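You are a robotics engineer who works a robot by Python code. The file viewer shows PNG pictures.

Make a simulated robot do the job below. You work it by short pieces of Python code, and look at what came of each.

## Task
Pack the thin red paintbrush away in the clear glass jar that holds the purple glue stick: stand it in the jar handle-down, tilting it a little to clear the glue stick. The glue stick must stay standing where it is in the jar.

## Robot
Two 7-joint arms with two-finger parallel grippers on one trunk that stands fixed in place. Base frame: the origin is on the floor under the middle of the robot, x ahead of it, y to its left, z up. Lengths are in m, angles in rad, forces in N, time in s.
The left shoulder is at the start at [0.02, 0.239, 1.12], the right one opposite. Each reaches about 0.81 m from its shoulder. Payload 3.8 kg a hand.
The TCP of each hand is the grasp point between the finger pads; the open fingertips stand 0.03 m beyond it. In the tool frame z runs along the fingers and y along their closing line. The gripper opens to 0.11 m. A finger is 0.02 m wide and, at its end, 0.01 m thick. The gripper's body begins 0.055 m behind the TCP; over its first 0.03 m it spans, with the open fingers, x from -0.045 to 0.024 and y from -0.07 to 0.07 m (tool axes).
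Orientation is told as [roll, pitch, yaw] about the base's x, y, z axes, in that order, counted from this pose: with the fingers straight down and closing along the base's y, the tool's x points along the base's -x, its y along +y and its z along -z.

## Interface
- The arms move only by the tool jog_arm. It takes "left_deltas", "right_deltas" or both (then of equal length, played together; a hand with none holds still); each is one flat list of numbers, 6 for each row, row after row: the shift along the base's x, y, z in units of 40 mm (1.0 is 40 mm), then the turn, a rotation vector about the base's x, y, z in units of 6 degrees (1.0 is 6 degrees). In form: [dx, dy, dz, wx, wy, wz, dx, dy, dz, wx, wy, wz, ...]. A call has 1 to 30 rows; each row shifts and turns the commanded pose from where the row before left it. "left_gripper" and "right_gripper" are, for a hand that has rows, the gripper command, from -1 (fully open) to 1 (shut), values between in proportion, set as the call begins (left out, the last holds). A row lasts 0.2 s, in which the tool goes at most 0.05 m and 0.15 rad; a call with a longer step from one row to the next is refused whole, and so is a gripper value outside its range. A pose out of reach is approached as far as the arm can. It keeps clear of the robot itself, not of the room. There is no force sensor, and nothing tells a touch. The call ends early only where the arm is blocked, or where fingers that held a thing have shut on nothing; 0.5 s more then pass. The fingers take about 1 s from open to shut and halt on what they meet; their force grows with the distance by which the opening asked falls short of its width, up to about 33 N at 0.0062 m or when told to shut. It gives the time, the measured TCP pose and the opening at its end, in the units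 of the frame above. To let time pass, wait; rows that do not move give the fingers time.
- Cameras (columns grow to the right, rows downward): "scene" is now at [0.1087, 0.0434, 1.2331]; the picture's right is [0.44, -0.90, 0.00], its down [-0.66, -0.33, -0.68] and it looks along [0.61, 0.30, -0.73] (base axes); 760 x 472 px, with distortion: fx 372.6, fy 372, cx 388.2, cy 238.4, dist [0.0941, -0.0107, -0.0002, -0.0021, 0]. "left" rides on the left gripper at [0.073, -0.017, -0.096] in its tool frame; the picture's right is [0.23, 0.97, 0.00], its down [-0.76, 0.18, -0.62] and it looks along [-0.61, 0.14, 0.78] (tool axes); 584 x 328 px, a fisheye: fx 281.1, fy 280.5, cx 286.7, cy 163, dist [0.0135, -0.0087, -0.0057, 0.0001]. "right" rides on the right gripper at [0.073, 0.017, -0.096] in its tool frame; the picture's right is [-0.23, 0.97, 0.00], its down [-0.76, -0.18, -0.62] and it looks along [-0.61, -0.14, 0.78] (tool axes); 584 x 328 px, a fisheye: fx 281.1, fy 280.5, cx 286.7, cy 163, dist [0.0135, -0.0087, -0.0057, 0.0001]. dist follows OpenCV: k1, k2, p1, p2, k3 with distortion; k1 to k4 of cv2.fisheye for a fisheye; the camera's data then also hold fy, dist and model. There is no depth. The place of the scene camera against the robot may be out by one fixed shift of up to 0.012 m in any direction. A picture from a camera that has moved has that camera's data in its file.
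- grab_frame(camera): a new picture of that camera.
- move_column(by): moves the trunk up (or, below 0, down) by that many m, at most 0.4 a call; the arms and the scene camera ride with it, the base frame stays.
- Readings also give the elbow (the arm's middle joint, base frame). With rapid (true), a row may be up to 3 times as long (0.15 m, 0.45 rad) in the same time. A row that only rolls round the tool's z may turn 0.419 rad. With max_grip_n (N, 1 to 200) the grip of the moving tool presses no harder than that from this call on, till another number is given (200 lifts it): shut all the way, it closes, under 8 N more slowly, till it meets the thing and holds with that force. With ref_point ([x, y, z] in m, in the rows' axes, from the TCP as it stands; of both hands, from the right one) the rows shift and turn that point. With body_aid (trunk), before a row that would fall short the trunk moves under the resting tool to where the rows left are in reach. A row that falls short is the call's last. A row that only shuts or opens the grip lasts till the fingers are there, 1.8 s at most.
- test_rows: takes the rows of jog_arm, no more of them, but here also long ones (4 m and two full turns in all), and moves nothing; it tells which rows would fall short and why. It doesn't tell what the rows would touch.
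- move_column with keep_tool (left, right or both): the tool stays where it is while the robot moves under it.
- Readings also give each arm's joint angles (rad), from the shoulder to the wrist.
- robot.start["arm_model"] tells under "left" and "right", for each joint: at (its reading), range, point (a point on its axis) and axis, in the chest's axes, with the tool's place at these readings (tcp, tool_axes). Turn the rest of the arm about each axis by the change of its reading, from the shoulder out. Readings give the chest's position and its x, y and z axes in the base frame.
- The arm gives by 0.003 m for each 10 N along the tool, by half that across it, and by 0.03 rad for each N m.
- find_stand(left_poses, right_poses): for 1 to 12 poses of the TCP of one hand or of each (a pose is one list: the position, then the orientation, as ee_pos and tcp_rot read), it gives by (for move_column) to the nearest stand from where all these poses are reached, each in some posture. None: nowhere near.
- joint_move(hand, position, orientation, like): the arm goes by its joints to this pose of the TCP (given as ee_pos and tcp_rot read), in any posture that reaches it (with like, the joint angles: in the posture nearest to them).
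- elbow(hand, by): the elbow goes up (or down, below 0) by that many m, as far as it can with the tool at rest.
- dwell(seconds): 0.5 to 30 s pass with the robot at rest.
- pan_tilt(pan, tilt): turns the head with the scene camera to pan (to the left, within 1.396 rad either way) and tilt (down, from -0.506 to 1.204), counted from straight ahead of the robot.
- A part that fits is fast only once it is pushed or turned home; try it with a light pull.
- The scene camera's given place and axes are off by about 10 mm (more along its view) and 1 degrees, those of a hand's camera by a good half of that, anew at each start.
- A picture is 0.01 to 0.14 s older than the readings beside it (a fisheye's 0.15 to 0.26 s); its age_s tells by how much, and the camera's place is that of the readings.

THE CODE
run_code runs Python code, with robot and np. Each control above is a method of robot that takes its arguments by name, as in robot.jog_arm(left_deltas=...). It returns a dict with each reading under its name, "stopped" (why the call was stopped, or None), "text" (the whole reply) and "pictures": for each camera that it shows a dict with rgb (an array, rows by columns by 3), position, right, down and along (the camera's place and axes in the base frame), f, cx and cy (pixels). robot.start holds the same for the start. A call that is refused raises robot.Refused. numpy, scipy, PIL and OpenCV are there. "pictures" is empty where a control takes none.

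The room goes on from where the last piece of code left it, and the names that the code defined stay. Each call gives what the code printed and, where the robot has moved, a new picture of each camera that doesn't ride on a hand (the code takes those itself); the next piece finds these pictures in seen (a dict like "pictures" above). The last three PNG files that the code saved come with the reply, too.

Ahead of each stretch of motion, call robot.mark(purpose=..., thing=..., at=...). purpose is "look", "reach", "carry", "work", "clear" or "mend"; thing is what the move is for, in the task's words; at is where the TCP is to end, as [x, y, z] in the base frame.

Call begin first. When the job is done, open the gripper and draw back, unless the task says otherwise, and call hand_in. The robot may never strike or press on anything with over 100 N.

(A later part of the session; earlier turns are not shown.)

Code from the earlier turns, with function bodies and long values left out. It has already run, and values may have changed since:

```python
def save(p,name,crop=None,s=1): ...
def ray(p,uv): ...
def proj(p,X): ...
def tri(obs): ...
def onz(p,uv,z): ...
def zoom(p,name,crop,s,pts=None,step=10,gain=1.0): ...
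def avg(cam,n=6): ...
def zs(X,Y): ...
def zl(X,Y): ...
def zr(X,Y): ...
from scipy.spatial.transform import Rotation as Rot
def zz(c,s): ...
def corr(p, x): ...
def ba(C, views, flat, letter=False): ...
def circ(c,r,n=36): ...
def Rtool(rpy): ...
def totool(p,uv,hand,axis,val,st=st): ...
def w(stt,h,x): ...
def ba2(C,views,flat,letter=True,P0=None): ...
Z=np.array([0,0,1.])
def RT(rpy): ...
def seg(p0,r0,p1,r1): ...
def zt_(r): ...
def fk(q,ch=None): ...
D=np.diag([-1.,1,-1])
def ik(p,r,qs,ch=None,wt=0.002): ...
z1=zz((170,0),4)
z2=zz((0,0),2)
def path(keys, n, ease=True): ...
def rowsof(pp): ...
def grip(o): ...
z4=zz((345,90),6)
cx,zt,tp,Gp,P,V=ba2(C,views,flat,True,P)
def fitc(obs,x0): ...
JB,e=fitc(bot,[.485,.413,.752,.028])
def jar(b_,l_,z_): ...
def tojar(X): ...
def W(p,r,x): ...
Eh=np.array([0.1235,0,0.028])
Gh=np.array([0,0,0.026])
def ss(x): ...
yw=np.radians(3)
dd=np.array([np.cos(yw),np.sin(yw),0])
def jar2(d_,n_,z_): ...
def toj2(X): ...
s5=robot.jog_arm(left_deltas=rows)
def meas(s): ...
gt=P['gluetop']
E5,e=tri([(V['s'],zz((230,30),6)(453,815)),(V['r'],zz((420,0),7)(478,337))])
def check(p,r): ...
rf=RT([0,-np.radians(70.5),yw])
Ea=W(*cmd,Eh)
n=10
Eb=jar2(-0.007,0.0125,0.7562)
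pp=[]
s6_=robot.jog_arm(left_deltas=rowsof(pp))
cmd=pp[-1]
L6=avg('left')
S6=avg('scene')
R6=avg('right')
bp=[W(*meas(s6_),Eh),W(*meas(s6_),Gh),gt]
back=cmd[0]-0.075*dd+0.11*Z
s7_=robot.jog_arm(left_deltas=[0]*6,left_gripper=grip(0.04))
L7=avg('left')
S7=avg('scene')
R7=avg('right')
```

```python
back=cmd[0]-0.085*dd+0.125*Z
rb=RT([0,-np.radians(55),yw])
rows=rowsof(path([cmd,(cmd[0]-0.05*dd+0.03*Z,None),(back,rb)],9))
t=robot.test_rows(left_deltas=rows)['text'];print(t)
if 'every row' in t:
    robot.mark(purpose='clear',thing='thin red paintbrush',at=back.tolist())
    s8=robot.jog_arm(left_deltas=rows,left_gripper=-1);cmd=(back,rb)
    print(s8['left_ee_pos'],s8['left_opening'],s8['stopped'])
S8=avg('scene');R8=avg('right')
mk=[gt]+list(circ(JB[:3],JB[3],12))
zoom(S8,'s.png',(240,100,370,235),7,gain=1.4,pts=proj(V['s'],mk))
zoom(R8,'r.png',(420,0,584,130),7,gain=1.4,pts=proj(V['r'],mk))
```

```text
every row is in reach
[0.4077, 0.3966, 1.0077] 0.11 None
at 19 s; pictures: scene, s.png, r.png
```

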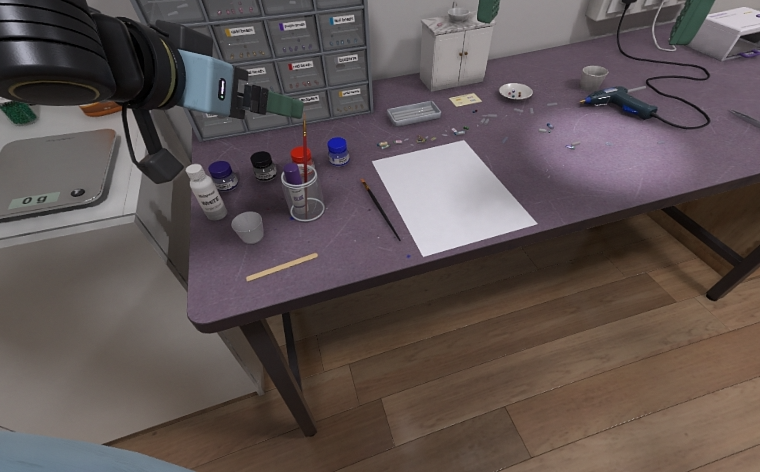

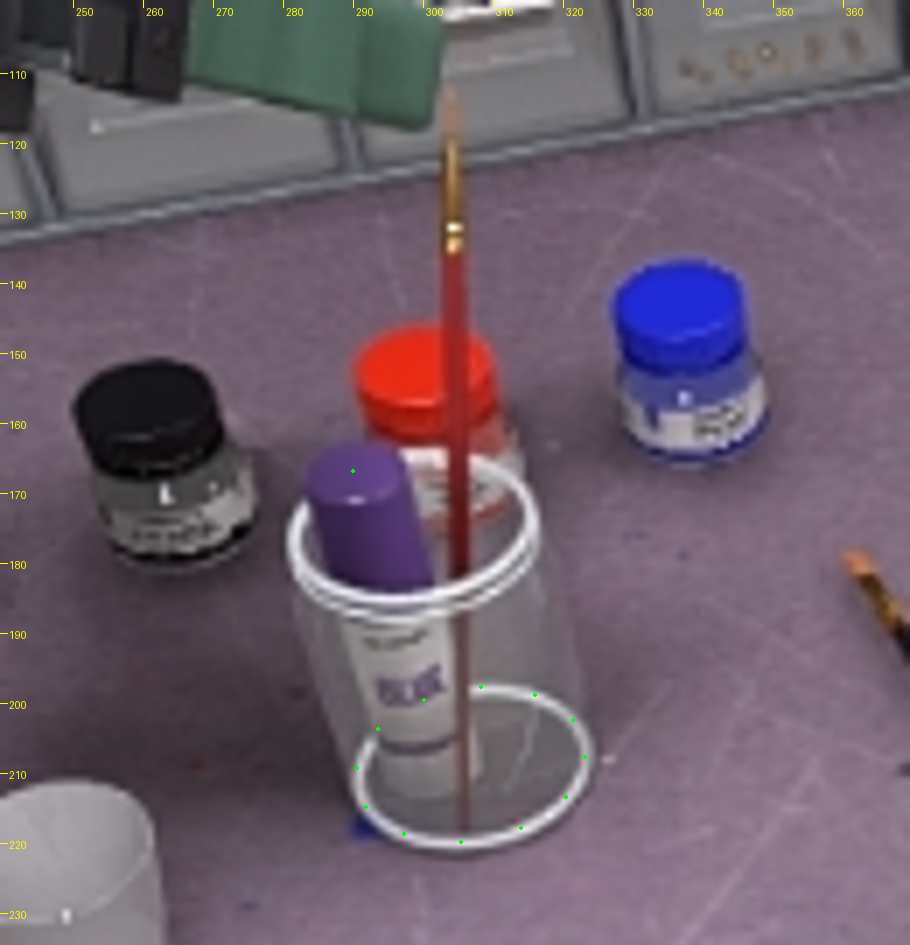

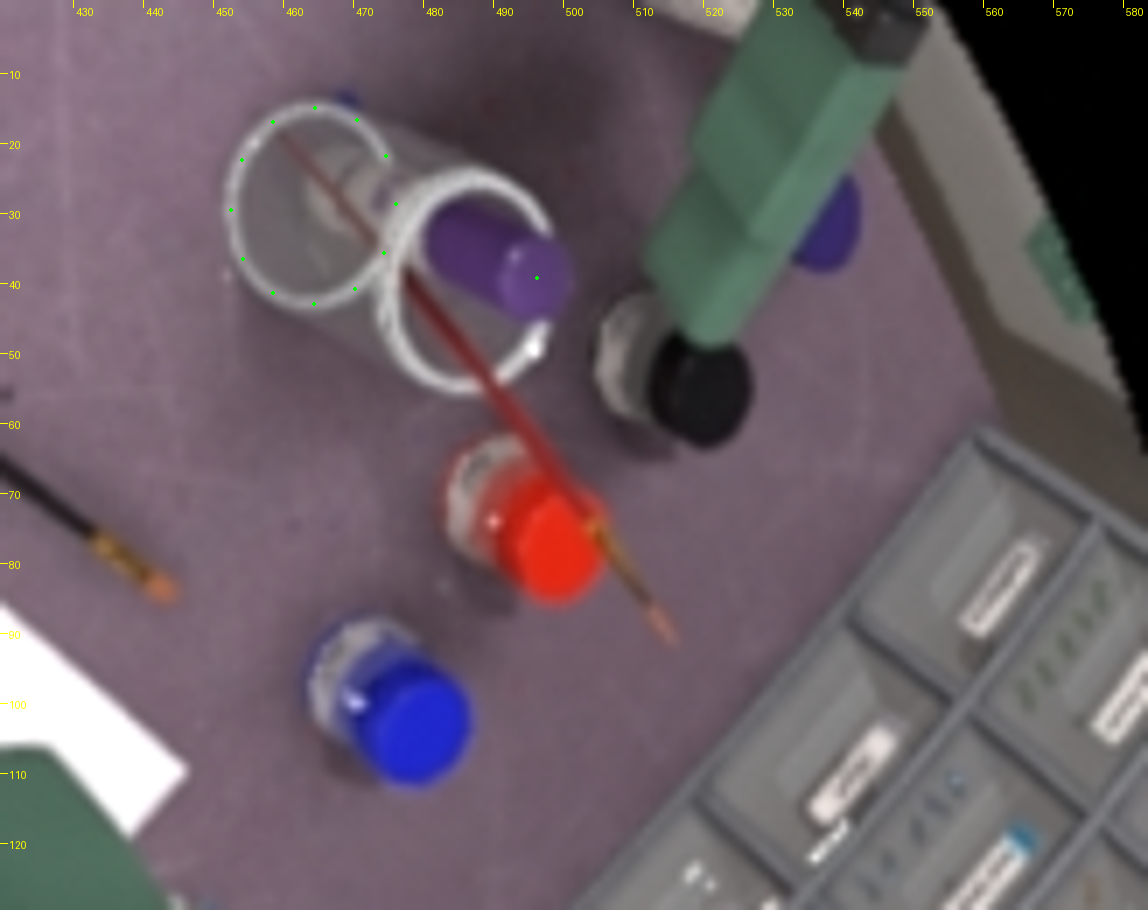

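```python
za=zz((240,100),7);zb=zz((420,0),7)
foot=(onz(V['s'],za(464,831),.755)+onz(V['r'],zb(281,137),.755))/2
fer,e=tri([(V['s'],za(454,253)),(V['r'],zb(592,520)),(corr(L7,cx[1]),z2(648,286))])
d=fer-foot;print(toj2(foot),toj2(fer),e,np.linalg.norm(d),np.degrees(np.arccos(d[2]/np.linalg.norm(d))))
print('glue shift',onz(V['s'],za(354,471),gt[2])-onz(V['s'],zs(144,262),gt[2]))
```

```text
[-0.02343606  0.0128228   0.755     ] [ 0.04665746 -0.0076039   0.8765939 ] [0.0010012530363341704, 0.0006592568772138666, 0.0007832073274118009] 0.14182887039016057 30.982087767636358
glue shift [0.00030969 0.00022714 0.        ]
at 19 s; pictures: none, as the robot has not moved
```

Request:
hand_in()

```text
Handed in.
```

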